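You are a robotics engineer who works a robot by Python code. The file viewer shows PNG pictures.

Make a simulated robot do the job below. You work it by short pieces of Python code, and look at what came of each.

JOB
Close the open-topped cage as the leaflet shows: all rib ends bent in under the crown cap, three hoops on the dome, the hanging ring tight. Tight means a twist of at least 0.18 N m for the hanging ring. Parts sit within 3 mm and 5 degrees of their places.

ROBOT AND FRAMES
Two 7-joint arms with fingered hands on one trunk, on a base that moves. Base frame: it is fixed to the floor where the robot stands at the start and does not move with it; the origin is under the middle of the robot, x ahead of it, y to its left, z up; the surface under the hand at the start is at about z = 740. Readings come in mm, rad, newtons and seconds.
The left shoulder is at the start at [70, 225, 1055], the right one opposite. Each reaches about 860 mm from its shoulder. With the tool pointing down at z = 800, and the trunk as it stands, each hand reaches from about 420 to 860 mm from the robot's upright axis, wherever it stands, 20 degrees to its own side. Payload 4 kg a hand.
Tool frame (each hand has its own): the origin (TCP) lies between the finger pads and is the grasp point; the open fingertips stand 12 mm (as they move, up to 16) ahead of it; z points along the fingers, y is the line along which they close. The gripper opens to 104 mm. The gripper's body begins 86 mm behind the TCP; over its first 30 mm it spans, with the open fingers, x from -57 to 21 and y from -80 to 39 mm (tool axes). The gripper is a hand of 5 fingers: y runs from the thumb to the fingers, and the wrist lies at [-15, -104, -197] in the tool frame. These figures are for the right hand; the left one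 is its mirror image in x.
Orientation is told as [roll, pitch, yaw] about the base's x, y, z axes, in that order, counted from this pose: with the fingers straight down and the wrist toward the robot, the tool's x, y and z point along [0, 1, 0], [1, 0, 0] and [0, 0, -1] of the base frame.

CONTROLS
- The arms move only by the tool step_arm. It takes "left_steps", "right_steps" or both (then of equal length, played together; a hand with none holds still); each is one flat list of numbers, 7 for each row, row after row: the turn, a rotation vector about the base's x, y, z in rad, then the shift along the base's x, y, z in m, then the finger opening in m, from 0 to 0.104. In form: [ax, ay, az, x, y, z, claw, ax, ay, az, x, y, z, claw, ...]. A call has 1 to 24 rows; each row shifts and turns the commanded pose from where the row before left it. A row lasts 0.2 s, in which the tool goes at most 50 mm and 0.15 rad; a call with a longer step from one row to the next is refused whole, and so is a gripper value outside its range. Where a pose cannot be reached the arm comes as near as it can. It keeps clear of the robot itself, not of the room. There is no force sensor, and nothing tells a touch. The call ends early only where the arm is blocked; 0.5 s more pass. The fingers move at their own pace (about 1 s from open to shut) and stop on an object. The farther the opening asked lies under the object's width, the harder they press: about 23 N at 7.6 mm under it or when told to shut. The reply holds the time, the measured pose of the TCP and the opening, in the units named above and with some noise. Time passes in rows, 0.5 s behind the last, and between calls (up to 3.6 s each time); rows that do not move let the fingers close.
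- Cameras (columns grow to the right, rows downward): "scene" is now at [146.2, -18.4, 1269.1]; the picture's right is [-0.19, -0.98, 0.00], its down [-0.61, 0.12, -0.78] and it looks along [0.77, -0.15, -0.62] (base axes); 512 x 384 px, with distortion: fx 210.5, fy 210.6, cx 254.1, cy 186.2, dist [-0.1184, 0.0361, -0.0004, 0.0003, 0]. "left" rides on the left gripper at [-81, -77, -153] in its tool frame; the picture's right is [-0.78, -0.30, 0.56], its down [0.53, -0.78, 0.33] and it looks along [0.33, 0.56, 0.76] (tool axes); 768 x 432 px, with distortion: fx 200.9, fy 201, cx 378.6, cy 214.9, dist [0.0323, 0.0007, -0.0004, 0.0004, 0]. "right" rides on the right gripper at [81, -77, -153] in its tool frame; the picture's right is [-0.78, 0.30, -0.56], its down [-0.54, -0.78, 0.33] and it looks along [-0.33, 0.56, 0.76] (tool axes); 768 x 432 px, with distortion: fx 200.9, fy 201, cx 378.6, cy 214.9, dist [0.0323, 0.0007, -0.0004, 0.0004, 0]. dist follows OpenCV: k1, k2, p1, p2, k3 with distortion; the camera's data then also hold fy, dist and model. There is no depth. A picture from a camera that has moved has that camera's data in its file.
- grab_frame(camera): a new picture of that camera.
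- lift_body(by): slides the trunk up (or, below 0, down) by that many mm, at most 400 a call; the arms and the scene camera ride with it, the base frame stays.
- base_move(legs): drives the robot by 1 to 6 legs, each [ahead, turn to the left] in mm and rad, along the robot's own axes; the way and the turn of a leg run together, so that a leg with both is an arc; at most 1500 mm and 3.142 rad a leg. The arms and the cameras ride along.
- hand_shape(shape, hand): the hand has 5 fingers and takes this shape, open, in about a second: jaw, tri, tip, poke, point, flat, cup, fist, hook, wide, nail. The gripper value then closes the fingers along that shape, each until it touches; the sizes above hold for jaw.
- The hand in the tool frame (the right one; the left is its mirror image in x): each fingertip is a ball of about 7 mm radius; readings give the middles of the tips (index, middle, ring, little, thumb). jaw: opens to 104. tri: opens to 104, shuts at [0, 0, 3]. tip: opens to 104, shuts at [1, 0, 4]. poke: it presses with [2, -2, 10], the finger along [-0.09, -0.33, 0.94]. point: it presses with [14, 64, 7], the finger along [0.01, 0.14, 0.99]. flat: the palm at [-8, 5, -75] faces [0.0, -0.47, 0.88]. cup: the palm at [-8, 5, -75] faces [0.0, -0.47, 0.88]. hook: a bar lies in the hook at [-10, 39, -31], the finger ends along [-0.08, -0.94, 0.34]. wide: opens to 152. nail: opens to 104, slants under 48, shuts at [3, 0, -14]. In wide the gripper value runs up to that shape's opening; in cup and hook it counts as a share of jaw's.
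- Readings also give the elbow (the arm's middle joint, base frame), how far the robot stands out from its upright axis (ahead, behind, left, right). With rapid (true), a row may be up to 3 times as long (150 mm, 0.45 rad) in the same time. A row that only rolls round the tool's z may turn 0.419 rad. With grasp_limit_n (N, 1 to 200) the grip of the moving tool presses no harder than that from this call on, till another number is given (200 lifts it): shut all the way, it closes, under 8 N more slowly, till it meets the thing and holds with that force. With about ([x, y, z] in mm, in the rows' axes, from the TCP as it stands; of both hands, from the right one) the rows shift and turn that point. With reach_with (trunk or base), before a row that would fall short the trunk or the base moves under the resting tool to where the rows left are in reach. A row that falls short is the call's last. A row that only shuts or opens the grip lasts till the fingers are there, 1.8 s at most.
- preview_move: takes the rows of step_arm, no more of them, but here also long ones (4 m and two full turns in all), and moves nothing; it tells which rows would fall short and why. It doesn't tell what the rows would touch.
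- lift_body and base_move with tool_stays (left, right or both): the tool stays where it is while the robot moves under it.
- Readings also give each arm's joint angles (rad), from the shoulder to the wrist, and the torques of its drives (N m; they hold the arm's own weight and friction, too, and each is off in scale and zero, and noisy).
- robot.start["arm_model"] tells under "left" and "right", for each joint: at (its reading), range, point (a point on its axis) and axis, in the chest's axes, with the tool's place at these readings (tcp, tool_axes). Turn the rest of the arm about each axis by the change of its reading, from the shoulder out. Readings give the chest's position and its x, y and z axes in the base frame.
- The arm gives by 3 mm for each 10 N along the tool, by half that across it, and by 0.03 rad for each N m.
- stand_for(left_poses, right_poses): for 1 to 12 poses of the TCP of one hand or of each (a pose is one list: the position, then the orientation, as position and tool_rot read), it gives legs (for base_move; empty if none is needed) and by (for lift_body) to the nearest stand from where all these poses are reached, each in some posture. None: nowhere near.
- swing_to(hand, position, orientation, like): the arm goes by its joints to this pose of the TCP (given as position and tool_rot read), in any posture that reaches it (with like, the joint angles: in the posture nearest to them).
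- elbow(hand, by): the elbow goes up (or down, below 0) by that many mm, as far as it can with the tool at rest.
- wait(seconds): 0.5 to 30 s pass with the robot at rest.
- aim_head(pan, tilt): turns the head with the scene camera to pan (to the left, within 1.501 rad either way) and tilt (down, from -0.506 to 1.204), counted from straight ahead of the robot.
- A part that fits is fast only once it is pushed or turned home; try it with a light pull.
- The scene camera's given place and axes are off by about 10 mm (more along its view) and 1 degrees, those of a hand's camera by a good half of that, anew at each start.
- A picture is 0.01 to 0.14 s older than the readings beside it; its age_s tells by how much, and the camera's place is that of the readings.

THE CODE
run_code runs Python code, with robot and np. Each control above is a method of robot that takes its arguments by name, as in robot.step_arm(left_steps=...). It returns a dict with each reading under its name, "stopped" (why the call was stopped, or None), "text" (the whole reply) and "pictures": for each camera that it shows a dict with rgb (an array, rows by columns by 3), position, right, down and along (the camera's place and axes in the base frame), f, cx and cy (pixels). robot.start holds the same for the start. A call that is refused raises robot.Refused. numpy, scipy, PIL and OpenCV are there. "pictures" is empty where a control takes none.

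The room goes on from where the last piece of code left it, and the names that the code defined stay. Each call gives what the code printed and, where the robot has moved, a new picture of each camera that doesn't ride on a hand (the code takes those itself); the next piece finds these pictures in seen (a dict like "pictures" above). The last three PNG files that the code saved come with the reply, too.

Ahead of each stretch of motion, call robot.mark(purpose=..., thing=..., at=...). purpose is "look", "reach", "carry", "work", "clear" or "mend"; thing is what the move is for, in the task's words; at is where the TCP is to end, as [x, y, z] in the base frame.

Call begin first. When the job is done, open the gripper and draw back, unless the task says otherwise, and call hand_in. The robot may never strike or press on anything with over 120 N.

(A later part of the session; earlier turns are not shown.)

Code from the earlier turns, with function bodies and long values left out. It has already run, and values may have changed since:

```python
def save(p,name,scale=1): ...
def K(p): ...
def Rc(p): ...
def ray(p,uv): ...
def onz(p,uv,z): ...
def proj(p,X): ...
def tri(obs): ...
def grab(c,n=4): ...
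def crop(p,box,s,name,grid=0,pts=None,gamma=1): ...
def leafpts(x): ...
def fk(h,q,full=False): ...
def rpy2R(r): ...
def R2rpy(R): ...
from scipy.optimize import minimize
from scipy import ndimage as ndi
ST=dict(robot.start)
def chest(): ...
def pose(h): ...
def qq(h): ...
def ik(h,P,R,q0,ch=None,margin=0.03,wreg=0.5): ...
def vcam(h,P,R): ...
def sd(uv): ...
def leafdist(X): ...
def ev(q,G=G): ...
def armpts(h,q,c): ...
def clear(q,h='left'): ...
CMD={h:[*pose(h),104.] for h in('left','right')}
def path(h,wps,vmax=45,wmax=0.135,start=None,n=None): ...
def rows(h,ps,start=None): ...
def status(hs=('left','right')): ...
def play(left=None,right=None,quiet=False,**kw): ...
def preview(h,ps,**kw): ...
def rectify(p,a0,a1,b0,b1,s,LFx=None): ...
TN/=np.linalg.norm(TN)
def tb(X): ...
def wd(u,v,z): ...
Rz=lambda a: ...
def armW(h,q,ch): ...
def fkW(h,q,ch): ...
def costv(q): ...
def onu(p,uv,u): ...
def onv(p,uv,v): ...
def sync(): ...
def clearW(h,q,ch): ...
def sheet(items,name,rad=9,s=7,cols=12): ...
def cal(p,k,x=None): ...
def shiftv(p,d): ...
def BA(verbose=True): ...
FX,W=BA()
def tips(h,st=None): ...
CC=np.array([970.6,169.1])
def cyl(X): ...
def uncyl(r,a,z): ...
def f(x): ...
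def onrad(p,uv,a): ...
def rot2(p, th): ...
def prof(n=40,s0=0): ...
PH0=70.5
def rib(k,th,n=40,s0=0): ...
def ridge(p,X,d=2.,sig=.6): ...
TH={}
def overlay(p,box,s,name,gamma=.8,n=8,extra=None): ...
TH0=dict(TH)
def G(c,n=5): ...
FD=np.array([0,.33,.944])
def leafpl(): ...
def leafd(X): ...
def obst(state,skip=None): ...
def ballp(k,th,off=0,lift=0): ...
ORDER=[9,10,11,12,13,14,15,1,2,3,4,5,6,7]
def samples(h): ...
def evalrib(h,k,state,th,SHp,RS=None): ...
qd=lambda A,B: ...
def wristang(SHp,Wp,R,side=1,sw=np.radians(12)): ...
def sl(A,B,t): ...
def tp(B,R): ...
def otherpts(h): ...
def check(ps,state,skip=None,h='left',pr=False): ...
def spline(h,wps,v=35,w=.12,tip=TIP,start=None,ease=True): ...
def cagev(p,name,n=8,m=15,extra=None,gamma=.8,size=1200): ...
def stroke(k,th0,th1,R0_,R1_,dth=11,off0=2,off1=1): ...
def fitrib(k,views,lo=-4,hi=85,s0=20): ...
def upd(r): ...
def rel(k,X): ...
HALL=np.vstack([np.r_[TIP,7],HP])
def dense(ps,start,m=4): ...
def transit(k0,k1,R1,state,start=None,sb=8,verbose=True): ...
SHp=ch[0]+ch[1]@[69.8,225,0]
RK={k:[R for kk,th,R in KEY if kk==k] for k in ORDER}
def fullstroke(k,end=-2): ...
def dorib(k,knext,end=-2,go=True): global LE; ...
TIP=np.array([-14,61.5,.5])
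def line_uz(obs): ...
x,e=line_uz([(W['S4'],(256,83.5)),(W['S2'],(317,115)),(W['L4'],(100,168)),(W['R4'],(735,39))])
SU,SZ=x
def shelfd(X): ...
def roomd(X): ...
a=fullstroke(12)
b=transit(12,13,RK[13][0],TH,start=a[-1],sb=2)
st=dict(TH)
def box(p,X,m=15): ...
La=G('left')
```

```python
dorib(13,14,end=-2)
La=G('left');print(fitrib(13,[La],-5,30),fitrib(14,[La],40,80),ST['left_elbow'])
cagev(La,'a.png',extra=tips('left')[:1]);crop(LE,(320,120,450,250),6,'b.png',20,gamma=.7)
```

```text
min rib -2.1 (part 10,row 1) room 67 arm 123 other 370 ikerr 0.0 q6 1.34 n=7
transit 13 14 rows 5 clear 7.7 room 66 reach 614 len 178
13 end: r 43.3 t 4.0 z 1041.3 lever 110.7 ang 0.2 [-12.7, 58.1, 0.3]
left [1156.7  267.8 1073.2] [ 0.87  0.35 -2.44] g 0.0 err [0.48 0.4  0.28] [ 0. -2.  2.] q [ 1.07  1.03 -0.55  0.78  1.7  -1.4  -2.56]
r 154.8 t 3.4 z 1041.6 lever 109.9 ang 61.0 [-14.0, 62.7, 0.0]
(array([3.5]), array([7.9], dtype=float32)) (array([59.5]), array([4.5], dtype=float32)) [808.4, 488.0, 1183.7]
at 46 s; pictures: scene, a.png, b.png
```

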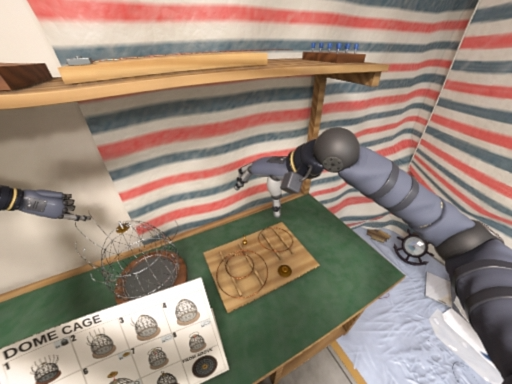

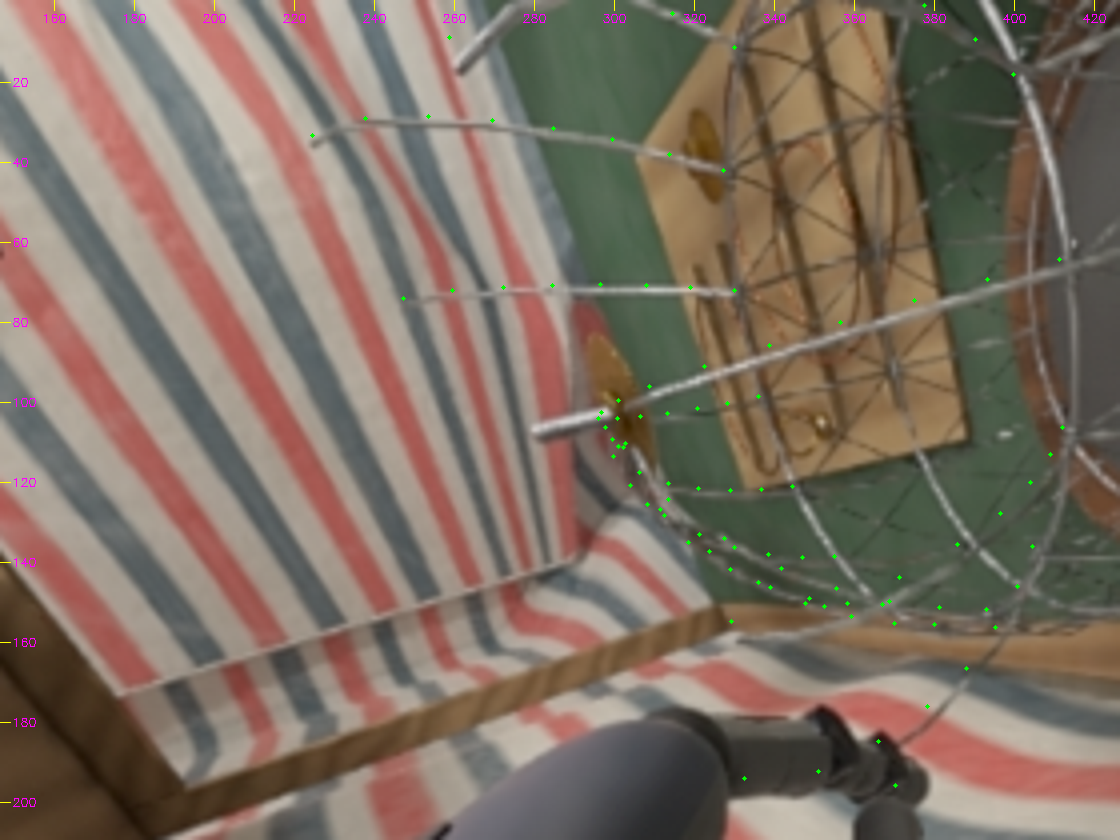

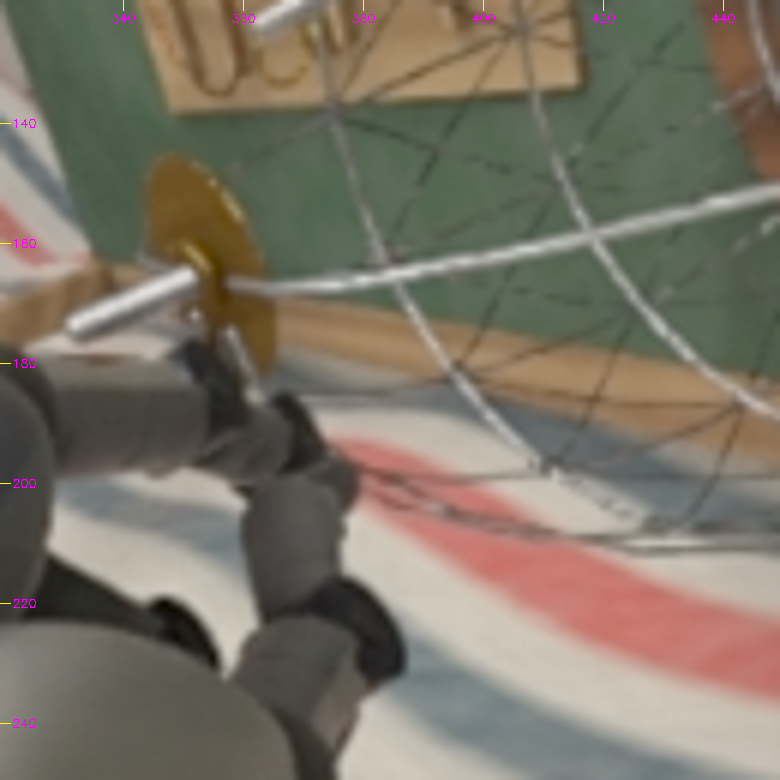

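```python
def sgn(k,R):
    a=np.radians(PH0+22.5*k);return float(np.clip((R@FD)@[-np.sin(a),np.cos(a),0]/.5,-1,1))
def fullstroke(k,end=-2,start=None):
    R0_=(start or CMD['left'])[1];_,Rm,R1_=RK[k];t0=TH[k]+5;mid=TH[k]/2;s=sgn(k,Rm)
    return stroke(k,t0,mid,R0_,Rm,dth=13,off0=2.5*s,off1=2.5*s)+stroke(k,mid,3,Rm,sl(Rm,R1_,.9),dth=12,off0=2.5*s,off1=1.*s)+[tp(ballp(k,end,1.*s),R1_)]*2
def transit(k0,k1,R1,state,start=None,sb=2,verbose=True):
    start=start or CMD['left'];R0_=start[1];st=dict(state);st[k0]=sb
    T=obst(st);T0=obst(st,k0);b=ballp(k1,state[k1]+5,2.5*sgn(k1,R1));rb,ab,zb=cyl(b);a1=PH0+22.5*k1;a0=a1-22.5*((k1-k0)%16)
    w0=ballp(k0,sb+8,0,3);opts=[]
    for zt in(1097,1108,1120,1135):
        for dr in (6,14):
            for f in(.35,.7,1):
                opts.append([(w0,sl(R0_,R1,.08*f)),(uncyl(105,a0+(a1-a0)*f*.8,zt),sl(R0_,R1,.75*f)),(uncyl(rb+dr,a1,max(zb+32,zt-22)),R1),(b,R1)])
    for z in(1060,1075):
        for dr in(8,18):
            for fa in (0,.3):
              for f in (.3,.9):
                opts.append([(w0,sl(R0_,R1,.08*f)),(uncyl(rb-15,a1-22.5*(1-fa),(z+zb)/2+8),sl(R0_,R1,f*.8)),(uncyl(rb+dr,a1-10,zb+6),sl(R0_,R1,max(f,.8))),(b,R1)])
    best=None
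    for o in opts:
        ps=spline('left',o,v=40,w=.14,tip=TIP,start=start,ease=False);dn=dense(ps,start,3)
        X=np.array([P+HALL[:,:3]@R.T for P,R in dn]);d=T.query(X)[0]-HALL[:,3]-1;d0=T0.query(X[:4])[0]-HALL[:,3]-1
        cl=min(d[4:].min(),d0.min()+3);rm=(roomd(X)-HALL[:,3]).min();reach=np.linalg.norm(X[:,31]-SHp,axis=1).max()
        L=np.linalg.norm(np.diff(X[:,0],axis=0),axis=1).sum()
        c=len(ps)+L/60+np.maximum(7-cl,0)**2*.7+np.maximum(35-rm,0)**2*.05+np.maximum(reach-615,0)**2*.02
        if best is None or c<best[0]:best=(c,ps,cl,rm,reach,L)
    if verbose:print('transit',k0,k1,'rows',len(best[1]),'clear %.1f room %.0f reach %.0f len %.0f'%best[2:])
    global TC;TC=best[2:4]
    return best[1]
def strokeclear(k,a,state,start):
    X=np.array([P+HALL[:,:3]@R.T for P,R in dense(a,start,4)]);d=obst(state,k).query(X)[0]-HALL[:,3]-1
    return d[:,3:].min(),d[:,3:].min(0).argmin()+3,d[:,:3].min(),(roomd(X)-HALL[:,3]).min()
TH[14]=59.;TH[13]=1.;TH[12]=1.
st=dict(TH);s0=tp(ballp(14,64,-2.5),RK[14][0]);rest=ORDER[5:]
for k,kn in zip(rest,rest[1:]+[None]):
    a=fullstroke(k,start=s0);print(k,np.round(strokeclear(k,a,st,s0),1),round(sgn(k,RK[k][1]),2));st[k]=.5
    if kn:s0=transit(k,kn,RK[kn][0],st,start=a[-1])[-1]
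```

```text
14 [15.3 10.   6.2 67. ] -1.0
transit 14 15 rows 5 clear 9.4 room 72 reach 583 len 153
15 [23.3  3.   6.3 72.9] -1.0
transit 15 1 rows 4 clear 9.5 room 64 reach 485 len 139
1 [16.5  4.   6.5 69.9] -1.0
transit 1 2 rows 4 clear 9.5 room 71 reach 406 len 130
2 [34.8  3.   6.3 78.2] -1.0
transit 2 3 rows 7 clear 9.5 room 45 reach 435 len 193
3 [21.   8.   7.1 47.5] 1.0
transit 3 4 rows 5 clear 9.5 room 53 reach 515 len 174
4 [21.7  8.   7.  59.5] 1.0
transit 4 5 rows 5 clear 9.5 room 78 reach 448 len 151
5 [19.2  7.   6.4 92.6] 1.0
transit 5 6 rows 5 clear 8.5 room 95 reach 423 len 160
6 [20.7  7.   7.2 75.2] 1.0
transit 6 7 rows 6 clear 6.6 room 78 reach 428 len 192
7 [20.6 10.   6.5 68.8] 1.0
at 46 s; pictures: none, as the robot has not moved
```

```python
def dorib(k,knext,end=-2,pre=[]):
    a=pre+fullstroke(k,end);sc=strokeclear(k,a,TH,CMD['left'])
    b=transit(k,knext,RK[knext][0],TH,start=a[-1],verbose=False) if knext else []
    t=preview('left',a+b)
    if not t.startswith('every row') or sc[0]<5 or (b and TC[0]<4): print('NOT RUN',t,sc,TC);return False
    robot.mark(purpose='work',thing='rib end %d, bent in to the hub'%(ORDER.index(k)+1),at=list(a[-1][0]))
    r=play(left=a,quiet=True)
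    global LE
    LE=G('left',2);LES[k]=LE;print(k,'end:',rel(k,tips('left')[0]),ST['left_fingertips'][0]);TH[k]=0.5
    if r['stopped']:return False
    if not b:return True
    robot.mark(purpose='reach',thing='next rib end',at=list(b[-1][0]))
    r=play(left=b);print(rel(knext,tips('left')[0]),ST['left_fingertips'][0],ST['left_elbow']);return not r['stopped']
LES={}
ok=dorib(14,15,pre=[tp(ballp(14,62,-2),RK[14][0])]) and dorib(15,1)
La=G('left');print([(k,fitrib(k,[La],-5,30)[0]) for k in(12,13,14,15)],fitrib(1,[La],30,80))
cagev(La,'a.png',extra=tips('left')[:1]);crop(LE,(320,120,450,250),6,'b.png',20,gamma=.7)
def hubv(p,name,r=45,size=900,n=0,gamma=.7):
    X=np.vstack([uncyl(r,np.arange(0,360,30),1030),uncyl(0,0,1075)[None]]);bx=box(p,X,2);s=max(1,int(size/max(bx[2]-bx[0],bx[3]-bx[1])))
    crop(p,bx,s,name,10,gamma=gamma,pts=proj(p,np.vstack([rib(k,TH[k],2,115) for k in range(16)])) if n else None)
hubv(La,'c.png')
```

```text
14 end: r 44.0 t -0.0 z 1042.1 lever 111.0 ang 0.7 [-13.0, 58.2, 1.6]
left [1122.4  308.8 1078.9] [ 0.69  0.53 -2.44] g 0.0 err [-0.21 -0.24 -0.79] [ 4. -1. -0.] q [ 0.97  1.23 -0.63  1.15  1.62 -1.37 -2.28]
r 157.7 t -1.5 z 1040.0 lever 110.0 ang 62.7 [-14.1, 62.5, -0.5] [785.7, 544.6, 1200.2]
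15 end: r 43.8 t -1.5 z 1042.4 lever 111.4 ang 0.7 [-13.0, 57.7, 2.2]
left [ 995.7  344.2 1096.3] [ 0.69  0.7  -2.1 ] g 0.0 err [0.67 2.07 0.33] [ 1.  3. -5.] q [ 0.78  1.7  -0.74  1.97  1.43 -1.08 -1.42]
r 143.2 t -2.1 z 1048.6 lever 111.0 ang 53.9 [-13.6, 63.6, 0.3] [713.8, 643.6, 1282.8]
[(12, array([25.25])), (13, array([4.])), (14, array([1.5])), (15, array([1.]))] (array([51.5]), array([6.8], dtype=float32))
at 54 s; pictures: scene, a.png, b.png, c.png
```

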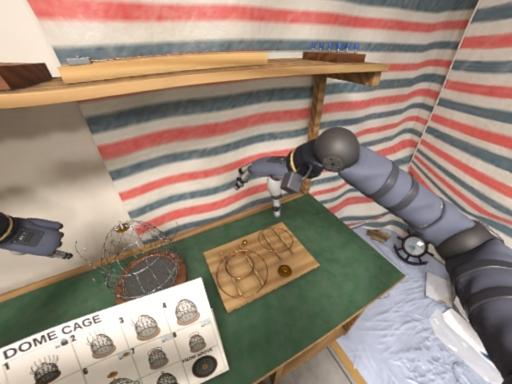

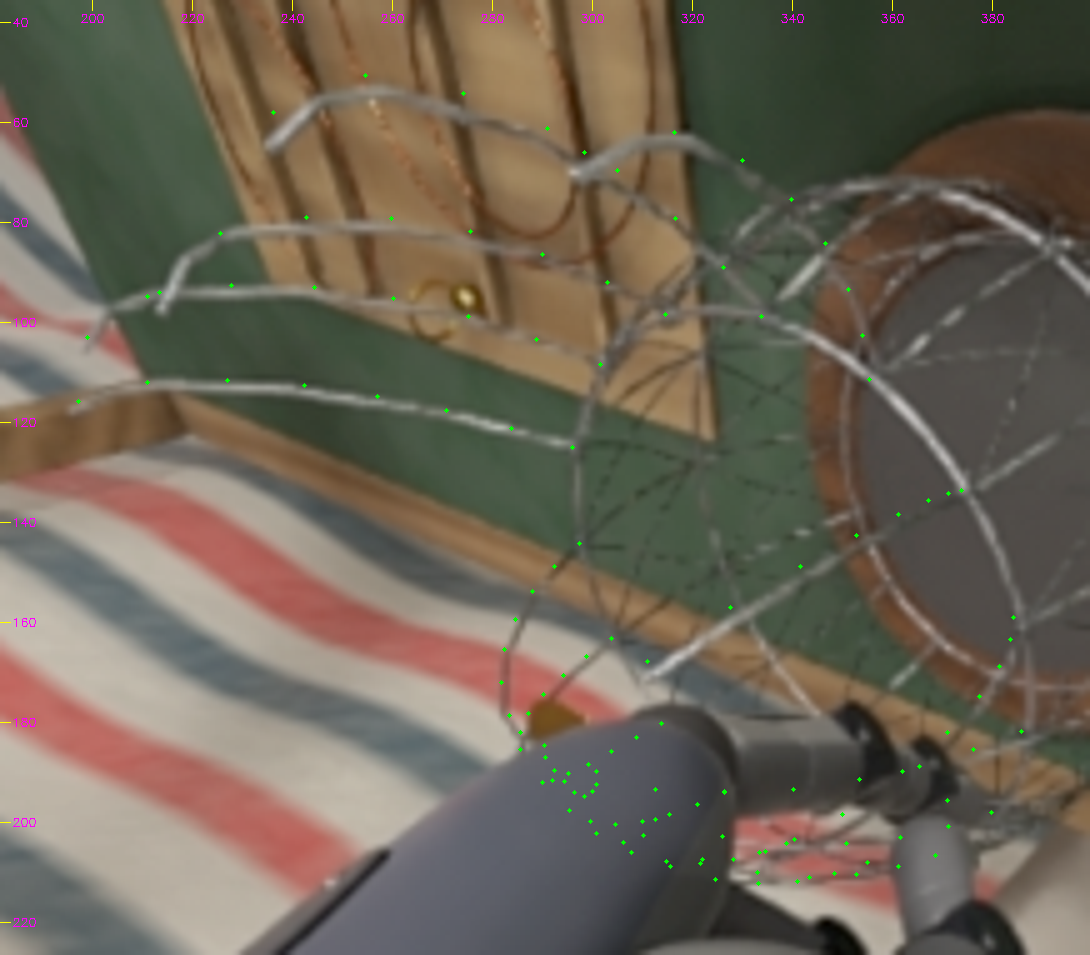

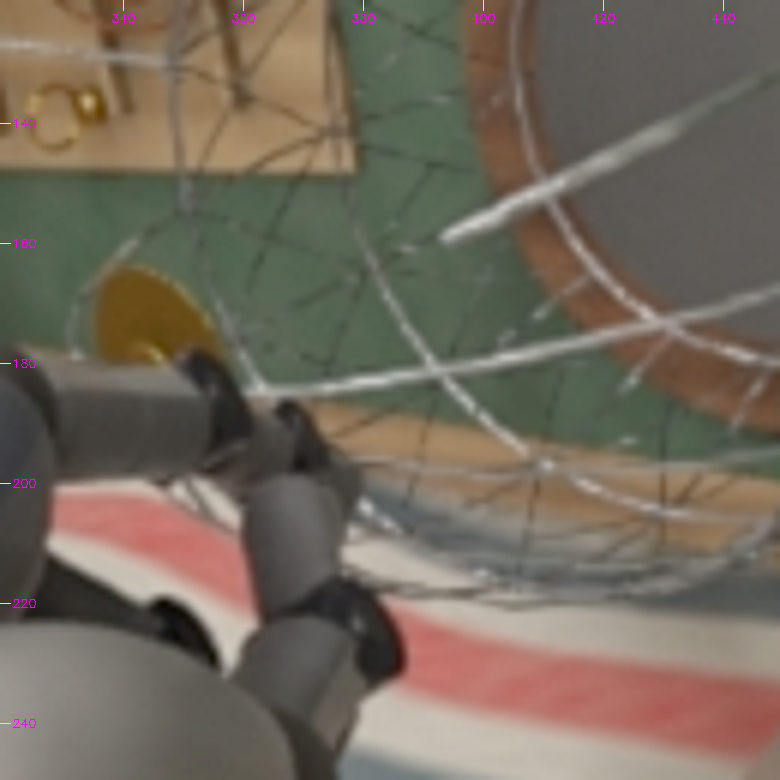

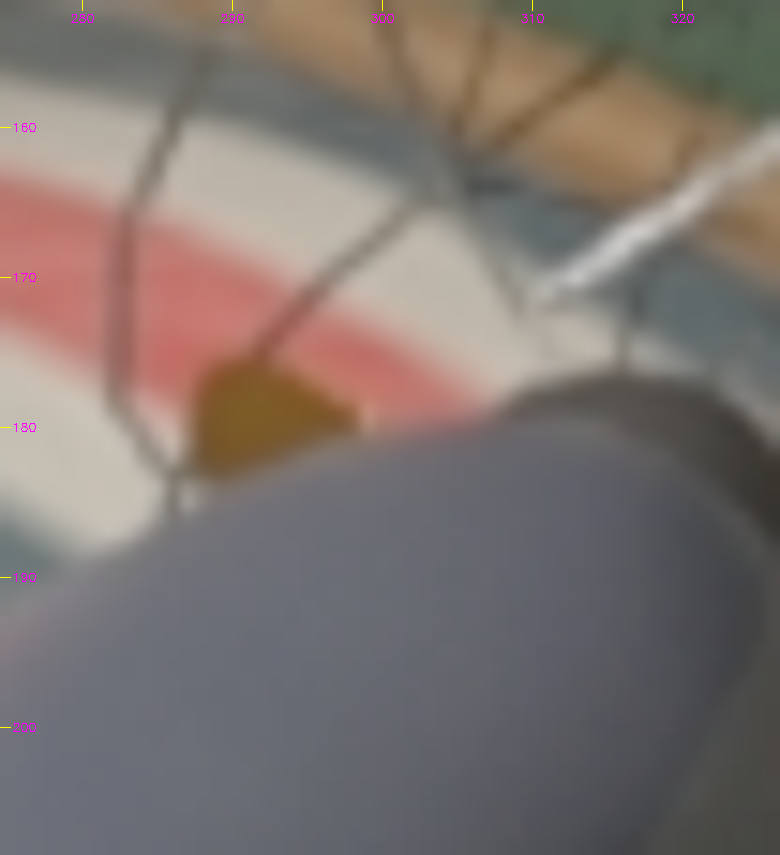

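```python
ok=dorib(1,2) and dorib(2,3)
La=G('left');Ra=G('right');print(fitrib(3,[La,Ra],50,90))
cagev(La,'a.png',extra=tips('left')[:1]);cagev(Ra,'b.png',n=0);hubv(La,'c.png')
```

```text
1 end: r 41.4 t -1.4 z 1043.3 lever 113.3 ang -0.1 [-13.4, 60.0, 0.3]
left [ 940.4  328.6 1094.6] [ 0.7   0.7  -2.08] g 0.0 err [-0.47 -0.78 -1.37] [ 0. -1.  4.] q [ 0.81  1.75 -0.8   2.17  1.35 -1.08 -1.21]
r 141.0 t 0.2 z 1047.2 lever 108.9 ang 53.1 [-13.7, 63.6, -0.5] [705.6, 650.0, 1296.1]
2 end: r 41.9 t 1.4 z 1040.5 lever 110.7 ang -0.6 [-14.1, 61.4, -0.4]
left [ 889.7  312.8 1031.3] [ 0.87  0.   -2.62] g 0.0 err [-0.87 -0.3  -0.65] [ 1. -2. -4.] q [ 1.23  1.81 -1.57  1.79  2.72 -0.98 -2.75]
r 184.1 t 5.2 z 1020.2 lever 112.0 ang 79.7 [-14.0, 63.6, 0.4] [680.8, 668.0, 1275.5]
(array([78.25, 72.  ]), array([5.2, 5.5], dtype=float32))
at 61 s; pictures: scene, a.png, b.png, c.png
```

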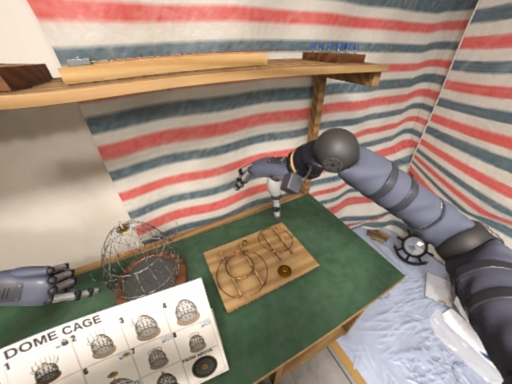

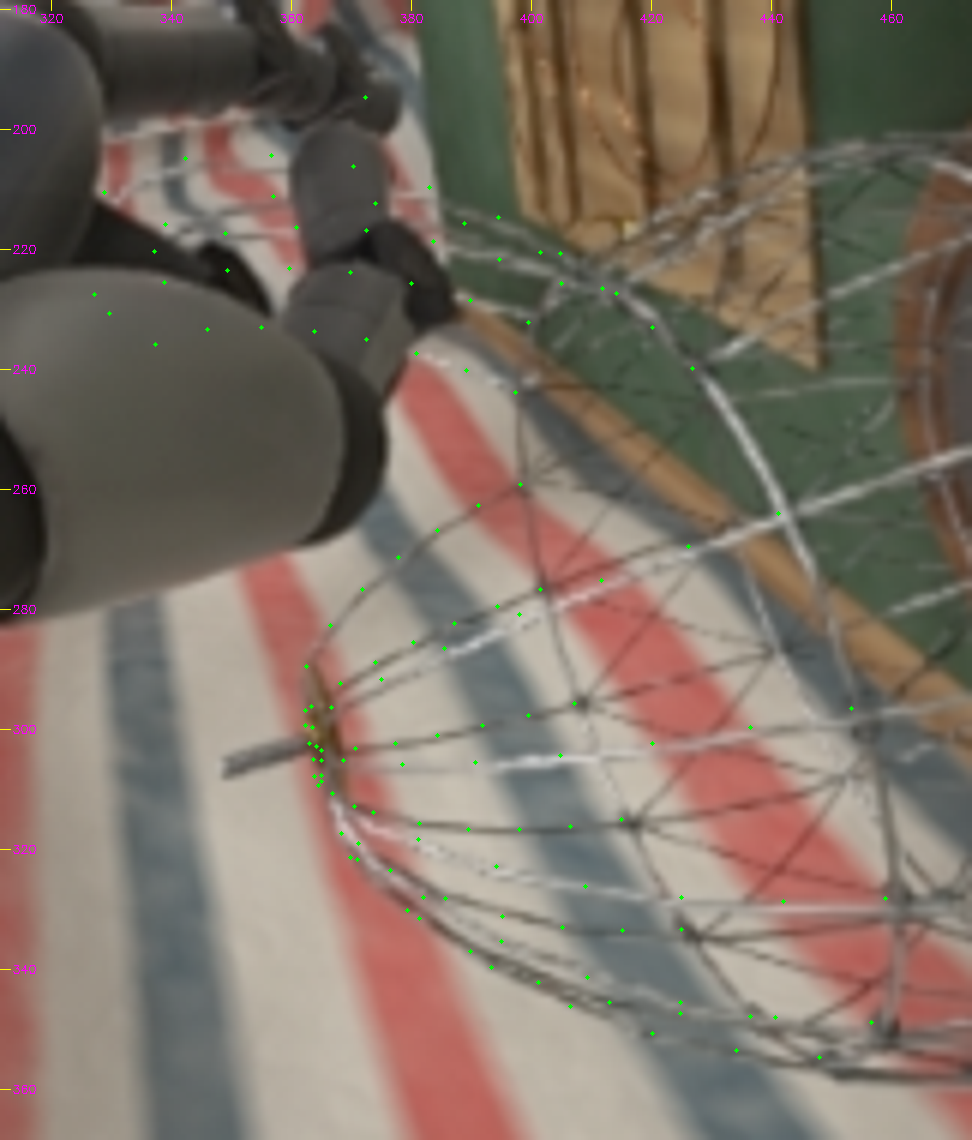

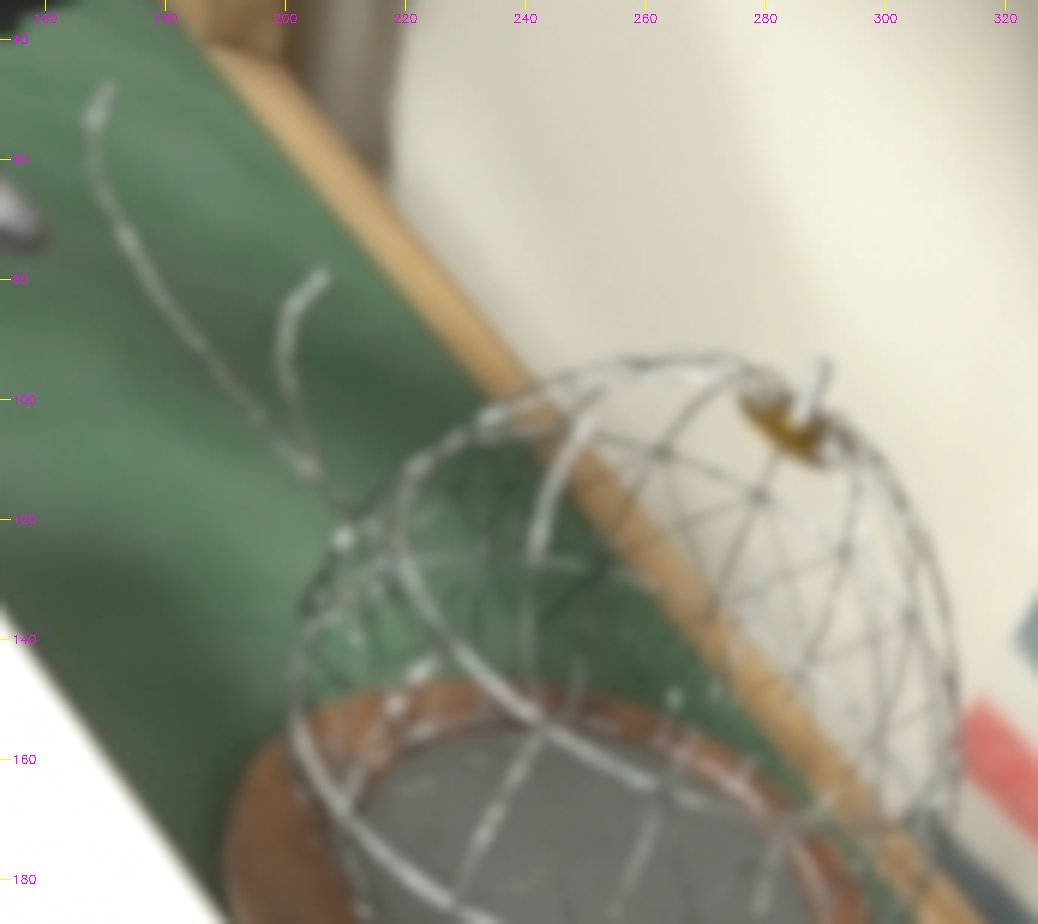

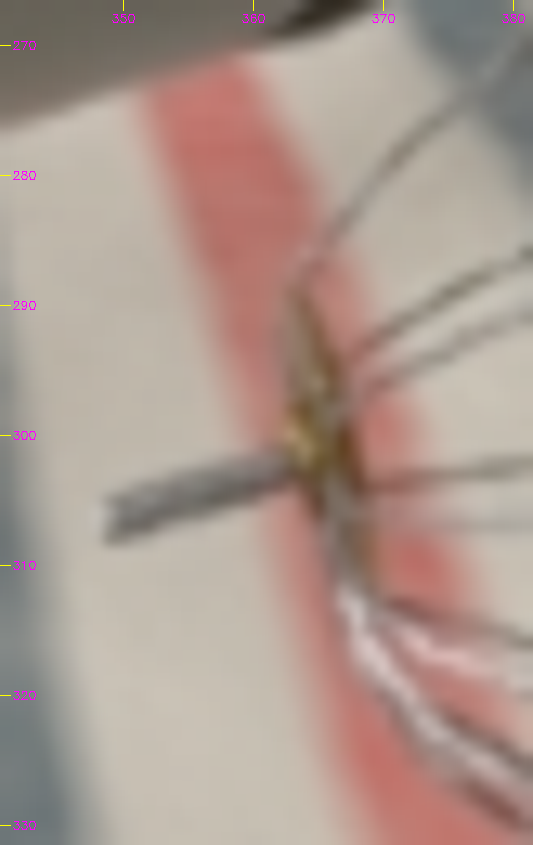

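```python
ok=dorib(3,4) and dorib(4,5)
La=G('left');Ra=G('right');print(fitrib(5,[La,Ra],40,80),fitrib(3,[La,Ra],-5,30),fitrib(4,[La,Ra],-5,30))
cagev(La,'a.png',extra=tips('left')[:1]);cagev(Ra,'b.png',n=0);hubv(La,'c.png')
```

```text
3 end: r 42.7 t 4.5 z 1043.9 lever 113.2 ang 0.6 [-13.5, 63.9, -1.6]
left [ 861.   254.2 1052.8] [ 0.87  0.17 -2.44] g 0.1 err [ 1.94 -0.91 -1.07] [1. 1. 2.] q [ 1.09  1.83 -1.34  2.16  2.24 -0.56 -2.16]
r 169.4 t 3.0 z 1031.8 lever 110.1 ang 70.1 [-13.9, 62.0, -0.3] [677.9, 669.8, 1287.6]
4 end: r 40.1 t 4.3 z 1044.0 lever 114.6 ang -0.5 [-13.1, 60.7, -0.1]
left [ 868.6  187.3 1074. ] [ 0.88  0.35 -2.43] g 96.0 err [ 2.27  0.26 -2.57] [ 1. -7.  3.] q [ 1.05  1.59 -1.1   2.2   1.6  -0.72 -1.53]
r 149.7 t 2.7 z 1042.4 lever 108.2 ang 58.4 [-13.9, 62.2, -0.1] [734.9, 625.9, 1251.7]
(array([52.5, 69. ]), array([6.5, 5.1], dtype=float32)) (array([2.  , 8.75]), array([2.4, 6.7], dtype=float32)) (array([13.75, 22.5 ]), array([4.9, 4.3], dtype=float32))
at 69 s; pictures: scene, a.png, b.png, c.png
```

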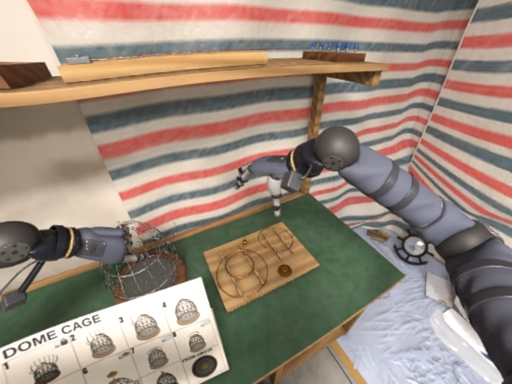

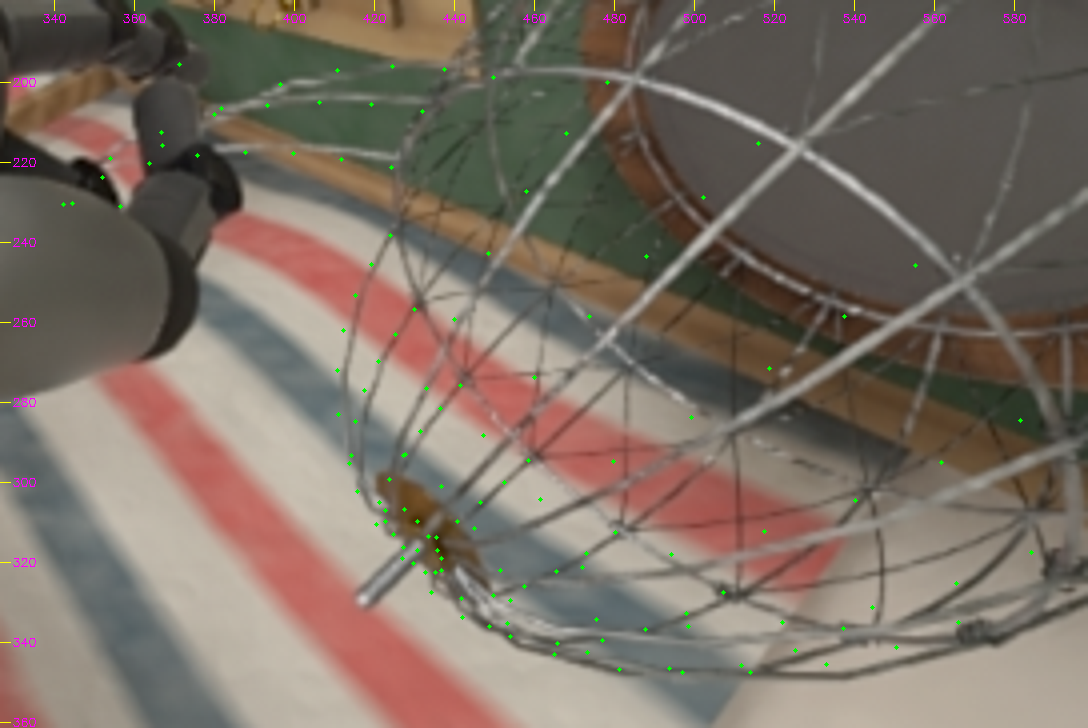

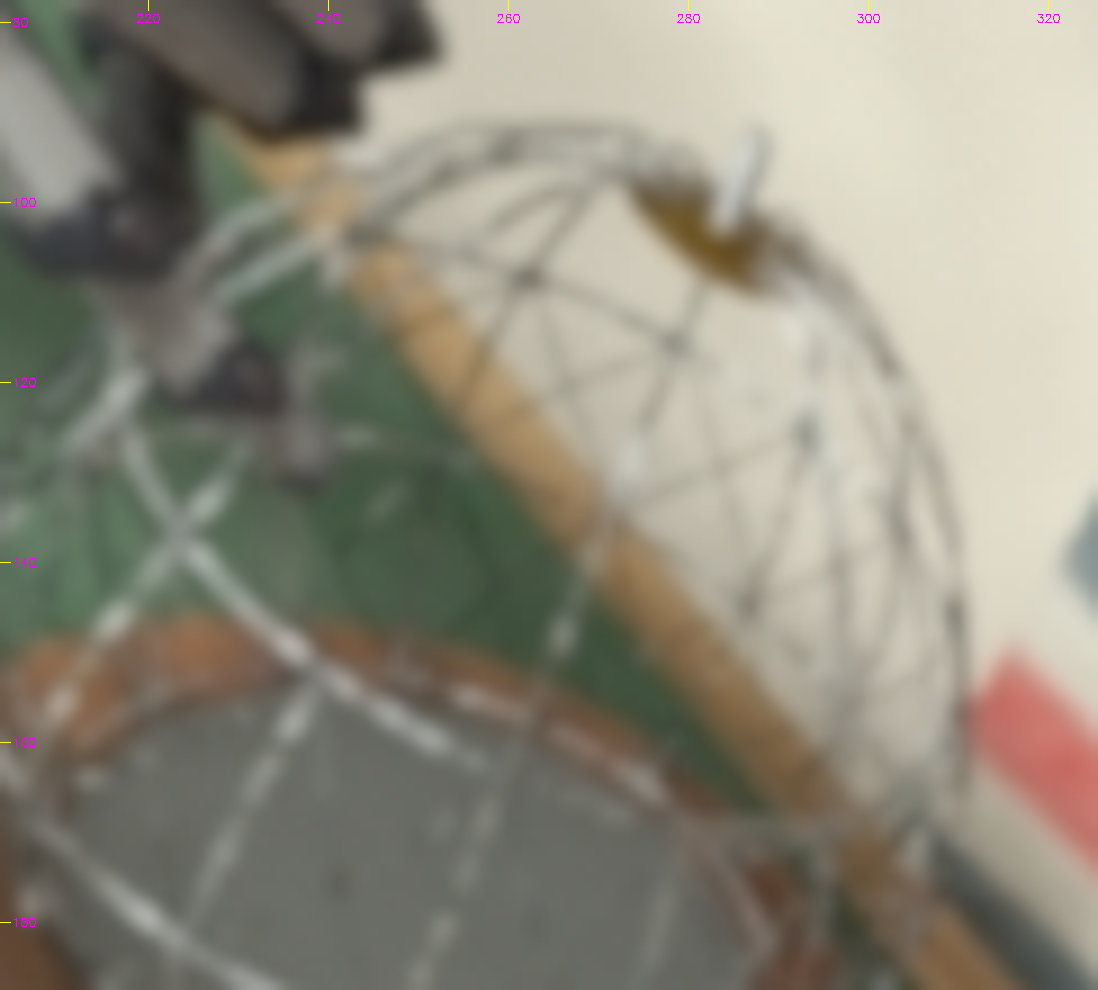

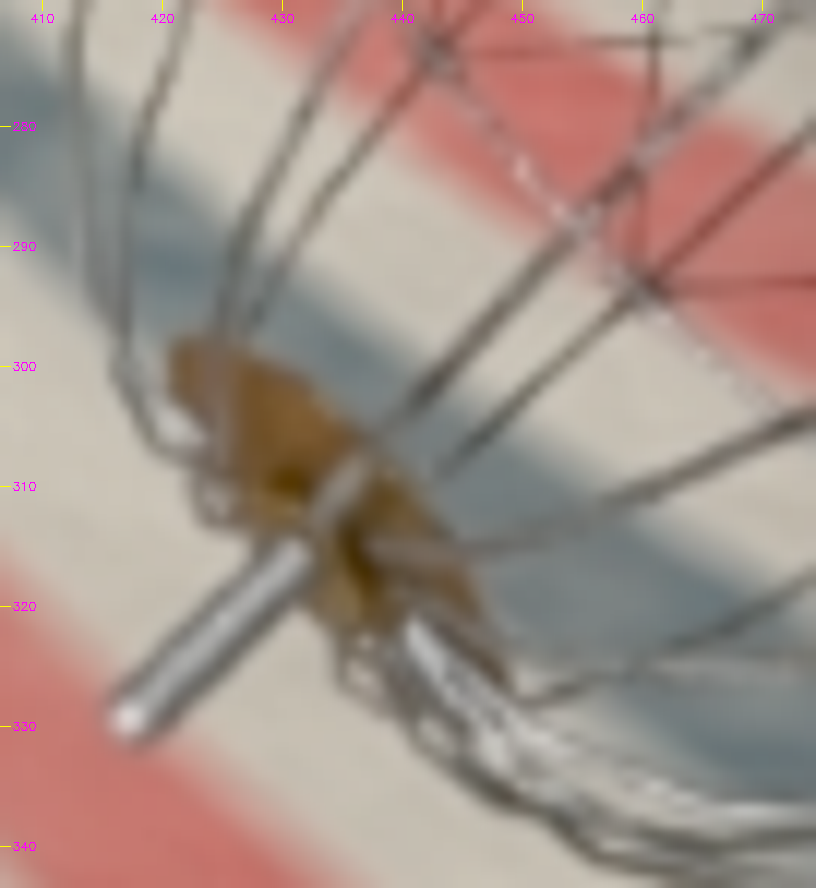

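```python
def cagepts(c,ph,z0=0):
    global CC,PH0
    old=(CC,PH0);CC=np.array(c,float);PH0=ph
    L=[rib(k,TH[k],45) for k in range(16)]+[uncyl(100,np.arange(0,361,2),946.3)]
    CC,PH0=old;return [l+[0,0,z0] for l in L]
def cagescore(x,views,sig):
    L=cagepts(x[:2],x[2],x[3] if len(x)>3 else 0);s=0
    for p in views:
        key='_r%g'%sig
        if key not in p:
            g=np.log(p['rgb'].astype(np.float32).mean(2)+15);a=ndi.gaussian_filter(g,1.1,order=(0,2));b=ndi.gaussian_filter(g,1.1,order=(2,0));c=ndi.gaussian_filter(g,1.1,order=(1,1))
            lam=np.abs(a+b)/2+np.sqrt((a-b)**2/4+c*c);gr=ndi.gaussian_gradient_magnitude(g,1.1)
            p[key]=ndi.gaussian_filter(np.minimum(np.maximum(lam-.5*gr,0),.05),sig)
        X=np.vstack(L);X=X[(X-p['position'])@p['along']>30];uv=proj(p,X)
        s+=ndi.map_coordinates(p[key],[uv[:,1],uv[:,0]],order=1,mode='constant').mean()
    return -s*100
def fitcage(views,z=False,rng_=(-6,-3,0,3,6)):
    best=None
    for dp in rng_:
        x=np.r_[CC,PH0+dp,[0]*z]
        for sig in(2.5,1.2,.4):
            s=minimize(cagescore,x,args=(views,sig),method='Nelder-Mead',options=dict(initial_simplex=np.vstack([x,x+np.eye(len(x))*sig]),xatol=.05,fatol=1e-4));x=s.x
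        if best is None or s.fun<best.fun:best=s
    return best.x,round(best.fun,3)
print(fitcage([La,Ra]),fitcage([La]),fitcage([Ra]))
print(tri([(La,(417.2,329.3)),(Ra,(287.6,92.3))]))
T_=dict(TH)
for k in(1,2,3,4):
    TH.update(TH0);TH.update({j:.5 for j in ORDER[:ORDER.index(k)+1]});print(k,fitcage([LES[k]],rng_=(-3,0,3)))
TH.update(T_)
```

```text
(array([970.39, 174.28,  68.73]), np.float64(-4.342)) (array([969.94, 174.76,  68.72]), np.float64(-2.779)) (array([969.89, 173.86,  67.41]), np.float64(-1.681))
(array([ 971.03,  173.91, 1068.47]), [1.1, 1.1])
1 (array([971.68, 170.3 ,  70.8 ]), np.float64(-2.689))
2 (array([972.76, 165.99,  68.91]), np.float64(-2.516))
3 (array([973.2 , 171.26,  70.18]), np.float64(-2.78))
4 (array([970.41, 172.45,  68.49]), np.float64(-2.786))
at 69 s; pictures: none, as the robot has not moved
```

```python
CC0=CC.copy();CC=np.array([970.3,174.3]);PH0=68.6
print(rel(5,tips('left')[0]),[fitrib(k,[La,Ra],40,85) for k in(5,6,7)])
overlay(La,(330,180,620,360),4,'a.png');overlay(Ra,(190,60,330,190),7,'b.png')
for k in(5,6,7):print(k,[(RK[k][j]@FD@uncyl(1,PH0+22.5*k+90,0)-RK[k][j]@FD@np.r_[CC,0]).round(2) for j in range(3)],[(RK[k][j]@FD).round(2) for j in range(3)])
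```

```text
r 149.3 t 12.8 z 1042.4 lever 108.0 ang 58.2 [(array([53.  , 67.75]), array([4.8, 8.2], dtype=float32)), (array([56.25, 84.25]), array([6.1, 6.9], dtype=float32)), (array([72.5 , 79.25]), array([5.1, 4.9], dtype=float32))]
5 [np.float64(0.63), np.float64(0.63), np.float64(0.63)] [array([ 0.39, -0.62, -0.68]), array([ 0.39, -0.62, -0.68]), array([ 0.39, -0.62, -0.68])]
6 [np.float64(0.56), np.float64(0.56), np.float64(0.56)] [array([ 0.45, -0.41, -0.79]), array([ 0.45, -0.41, -0.79]), array([ 0.45, -0.41, -0.79])]
7 [np.float64(0.59), np.float64(0.59), np.float64(0.59)] [array([ 0.6 , -0.22, -0.77]), array([ 0.6 , -0.22, -0.77]), array([ 0.6 , -0.22, -0.77])]
at 69 s; pictures: a.png, b.png
```

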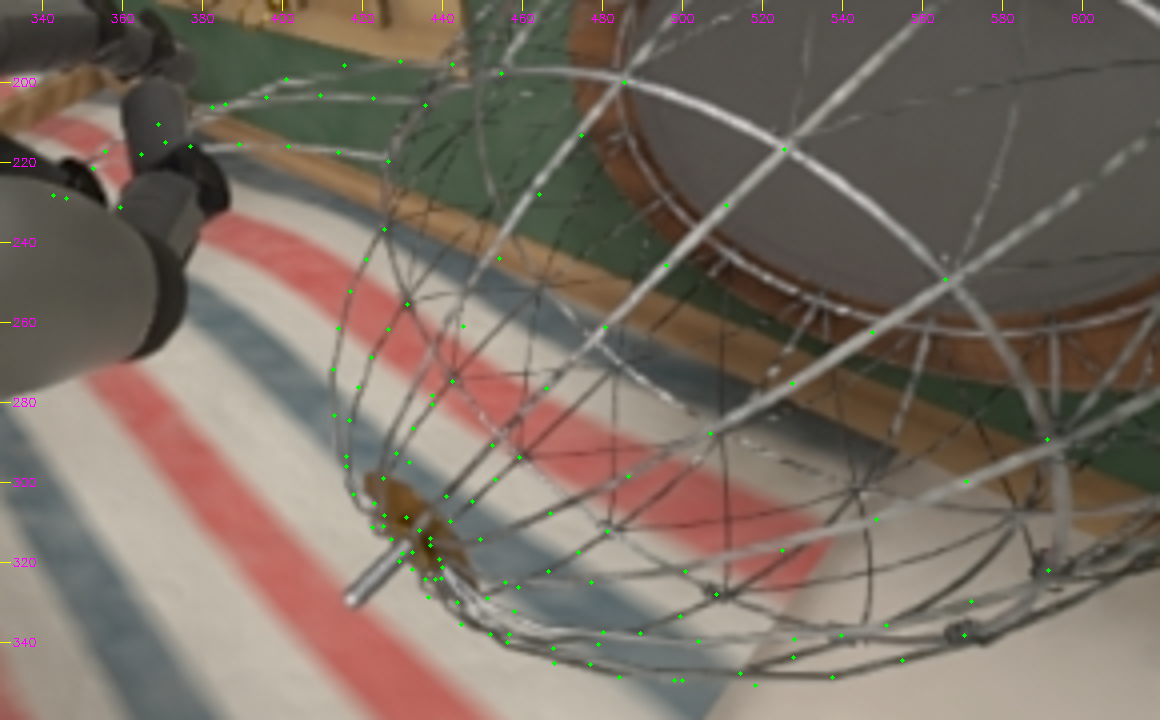

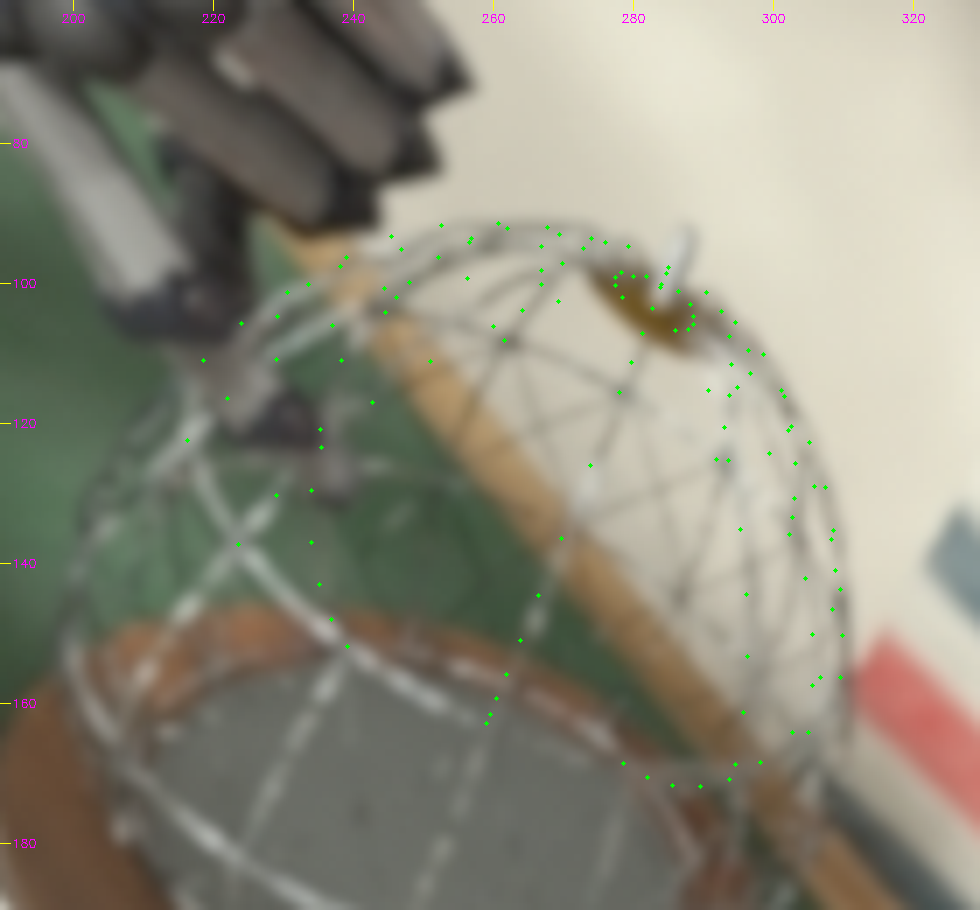

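```python
def fullstroke(k,end=-1,start=None):
    R0_=(start or CMD['left'])[1];_,Rm,R1_=RK[k];t0=TH[k]+5;mid=TH[k]/2;s=sgn(k,Rm)
    return stroke(k,t0,mid,R0_,Rm,dth=13,off0=1.5*s,off1=.5*s)+stroke(k,mid,3,Rm,sl(Rm,R1_,.9),dth=12,off0=.5*s,off1=-.5*s)+[tp(ballp(k,end,-.5*s),R1_)]*2
TH[5]=53.;TH[6]=57.
ok=dorib(5,6,end=-1.5,pre=[tp(ballp(5,57,1.5),RK[5][0])])
La=G('left');Ra=G('right');print(fitcage([La,Ra],rng_=(0,)),fitrib(6,[La],40,80),fitrib(5,[La],-5,30),fitrib(4,[La],-5,30))
cagev(La,'a.png',extra=tips('left')[:1]);hubv(La,'b.png');hubv(LE,'c.png')
```

```text
5 end: r 40.0 t 1.2 z 1039.2 lever 110.5 ang -1.8 [-12.6, 62.1, 1.6]
left [ 870.8  132.  1080.7] [ 0.7   0.53 -2.44] g 0.0 err [-0.11 -0.5  -0.01] [ 1. -4.  2.] q [ 1.23  1.22 -1.12  2.1   1.32 -1.18 -1.2 ]
r 157.5 t 2.6 z 1041.6 lever 111.3 ang 62.1 [-14.4, 61.4, 0.3] [798.1, 528.3, 1224.5]
(array([970.58, 173.12,  68.56]), np.float64(-4.448)) (array([57.5]), array([5.9], dtype=float32)) (array([2.25]), array([9.7], dtype=float32)) (array([11.]), array([11.6], dtype=float32))
at 73 s; pictures: scene, a.png, b.png, c.png
```

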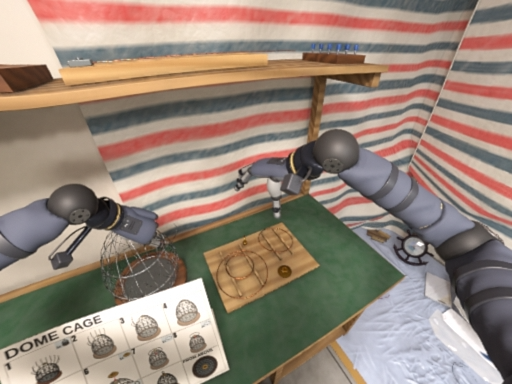

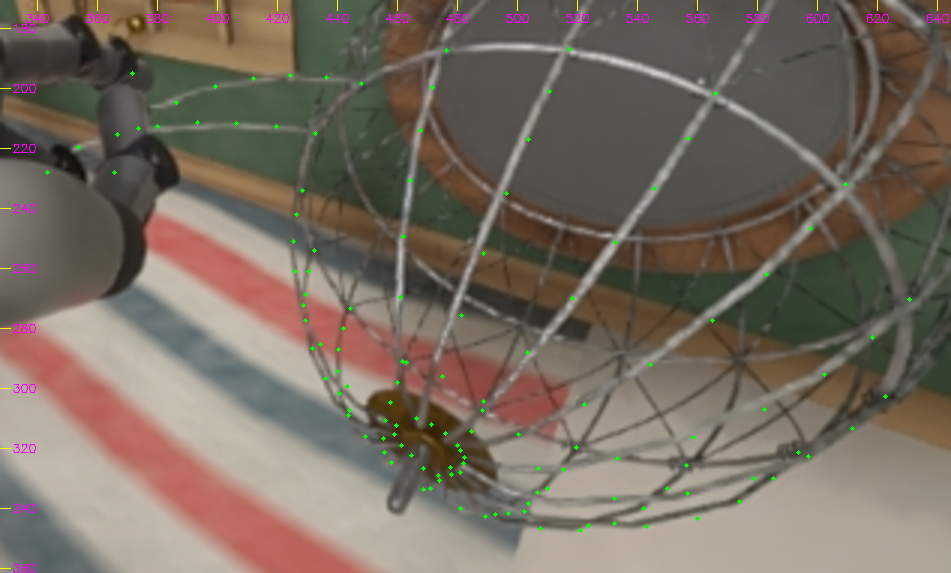

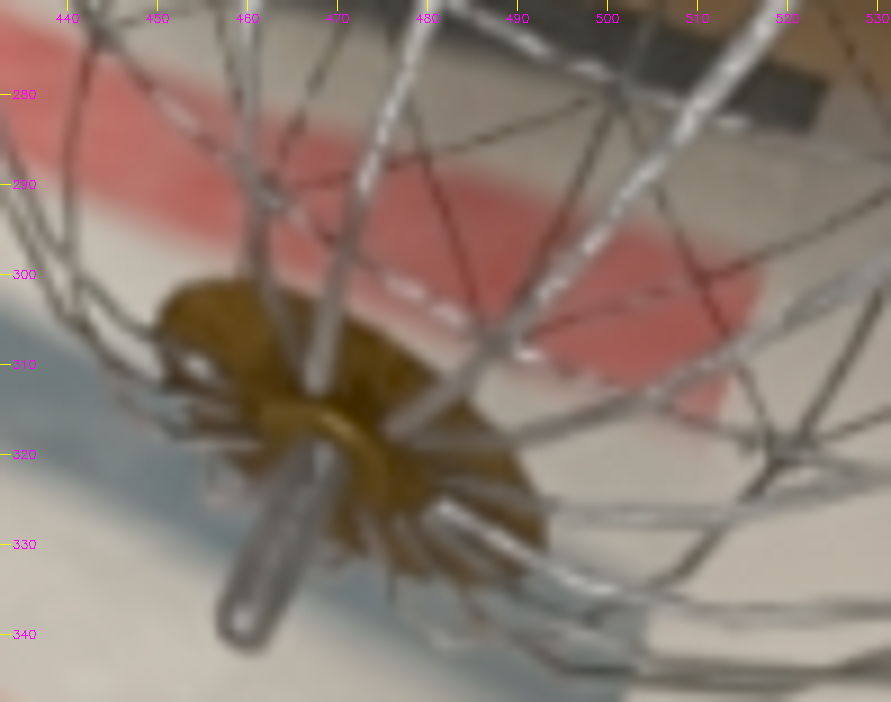

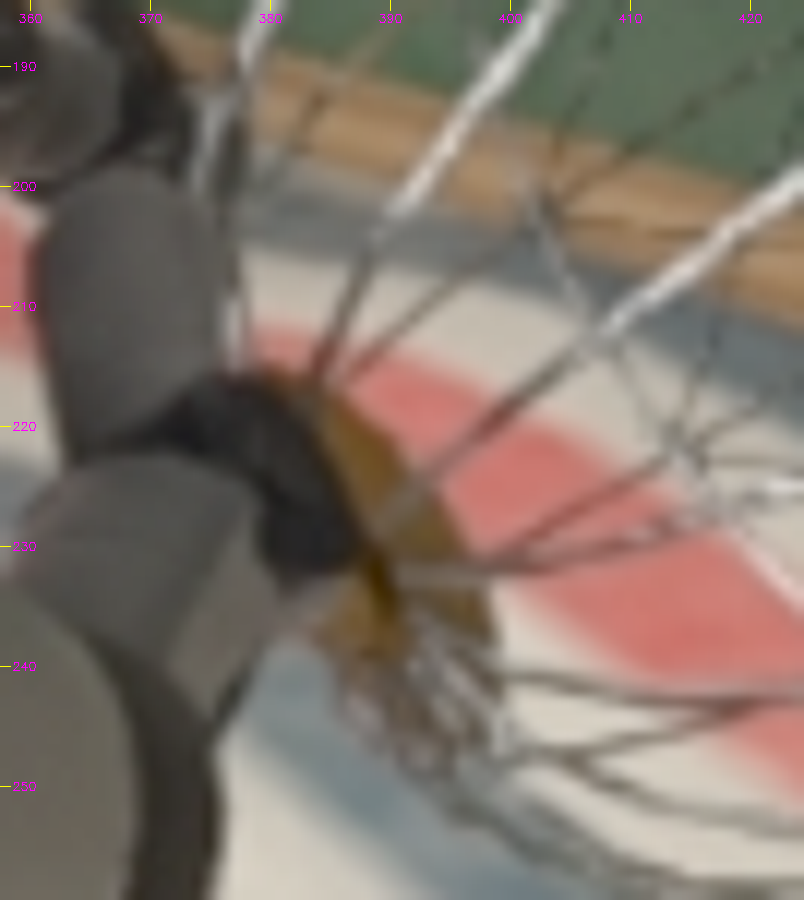

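```python
CC=np.array([970.5,173.6])
ok=dorib(6,7,end=-1.5)
La=G('left');Ra=G('right');x,_=fitcage([La,Ra],rng_=(0,));print(x,fitrib(7,[La],40,85))
if ok and np.linalg.norm(x[:2]-CC)<2.5: ok=dorib(7,None,end=-1.5)
hubv(La,'a.png');hubv(LE,'b.png');status()
```

```text
6 end: r 43.3 t -0.3 z 1041.3 lever 110.7 ang 0.2 [-12.8, 62.0, -0.6]
left [ 880.7   67.5 1070.4] [ 0.7   0.7  -2.27] g 0.4 err [-0.51  0.93  0.64] [-3. -0. -3.] q [ 1.32  0.89 -1.24  1.95  1.03 -1.43 -0.94]
r 182.0 t 1.0 z 1023.8 lever 112.8 ang 77.7 [-13.8, 62.6, -0.6] [823.4, 425.9, 1210.3]
[969.35 172.67  68.27] (array([71.75]), array([9.4], dtype=float32))
7 end: r 44.4 t 2.6 z 1042.6 lever 111.2 ang 1.0 [-11.6, 61.8, -0.1]
left [ 975.9  167.2 1087.6] [ 0.7   0.69 -2.26] g 96.0 err [-0.7  -2.82  0.66] [-10.   2.  -4.] q [ 1.31  1.2  -1.17  1.86  1.23 -1.27 -1.3 ]
right [ 657.4  -91.5 1176.3] [ 0.   -0.26  0.11] g 103.8 err [ 0.6 -0.4  0. ] [1. 0. 0.] q [ 1.3   0.6  -0.94  1.98 -1.96  1.26 -2.75]
at 79 s; pictures: scene, a.png, b.png
```

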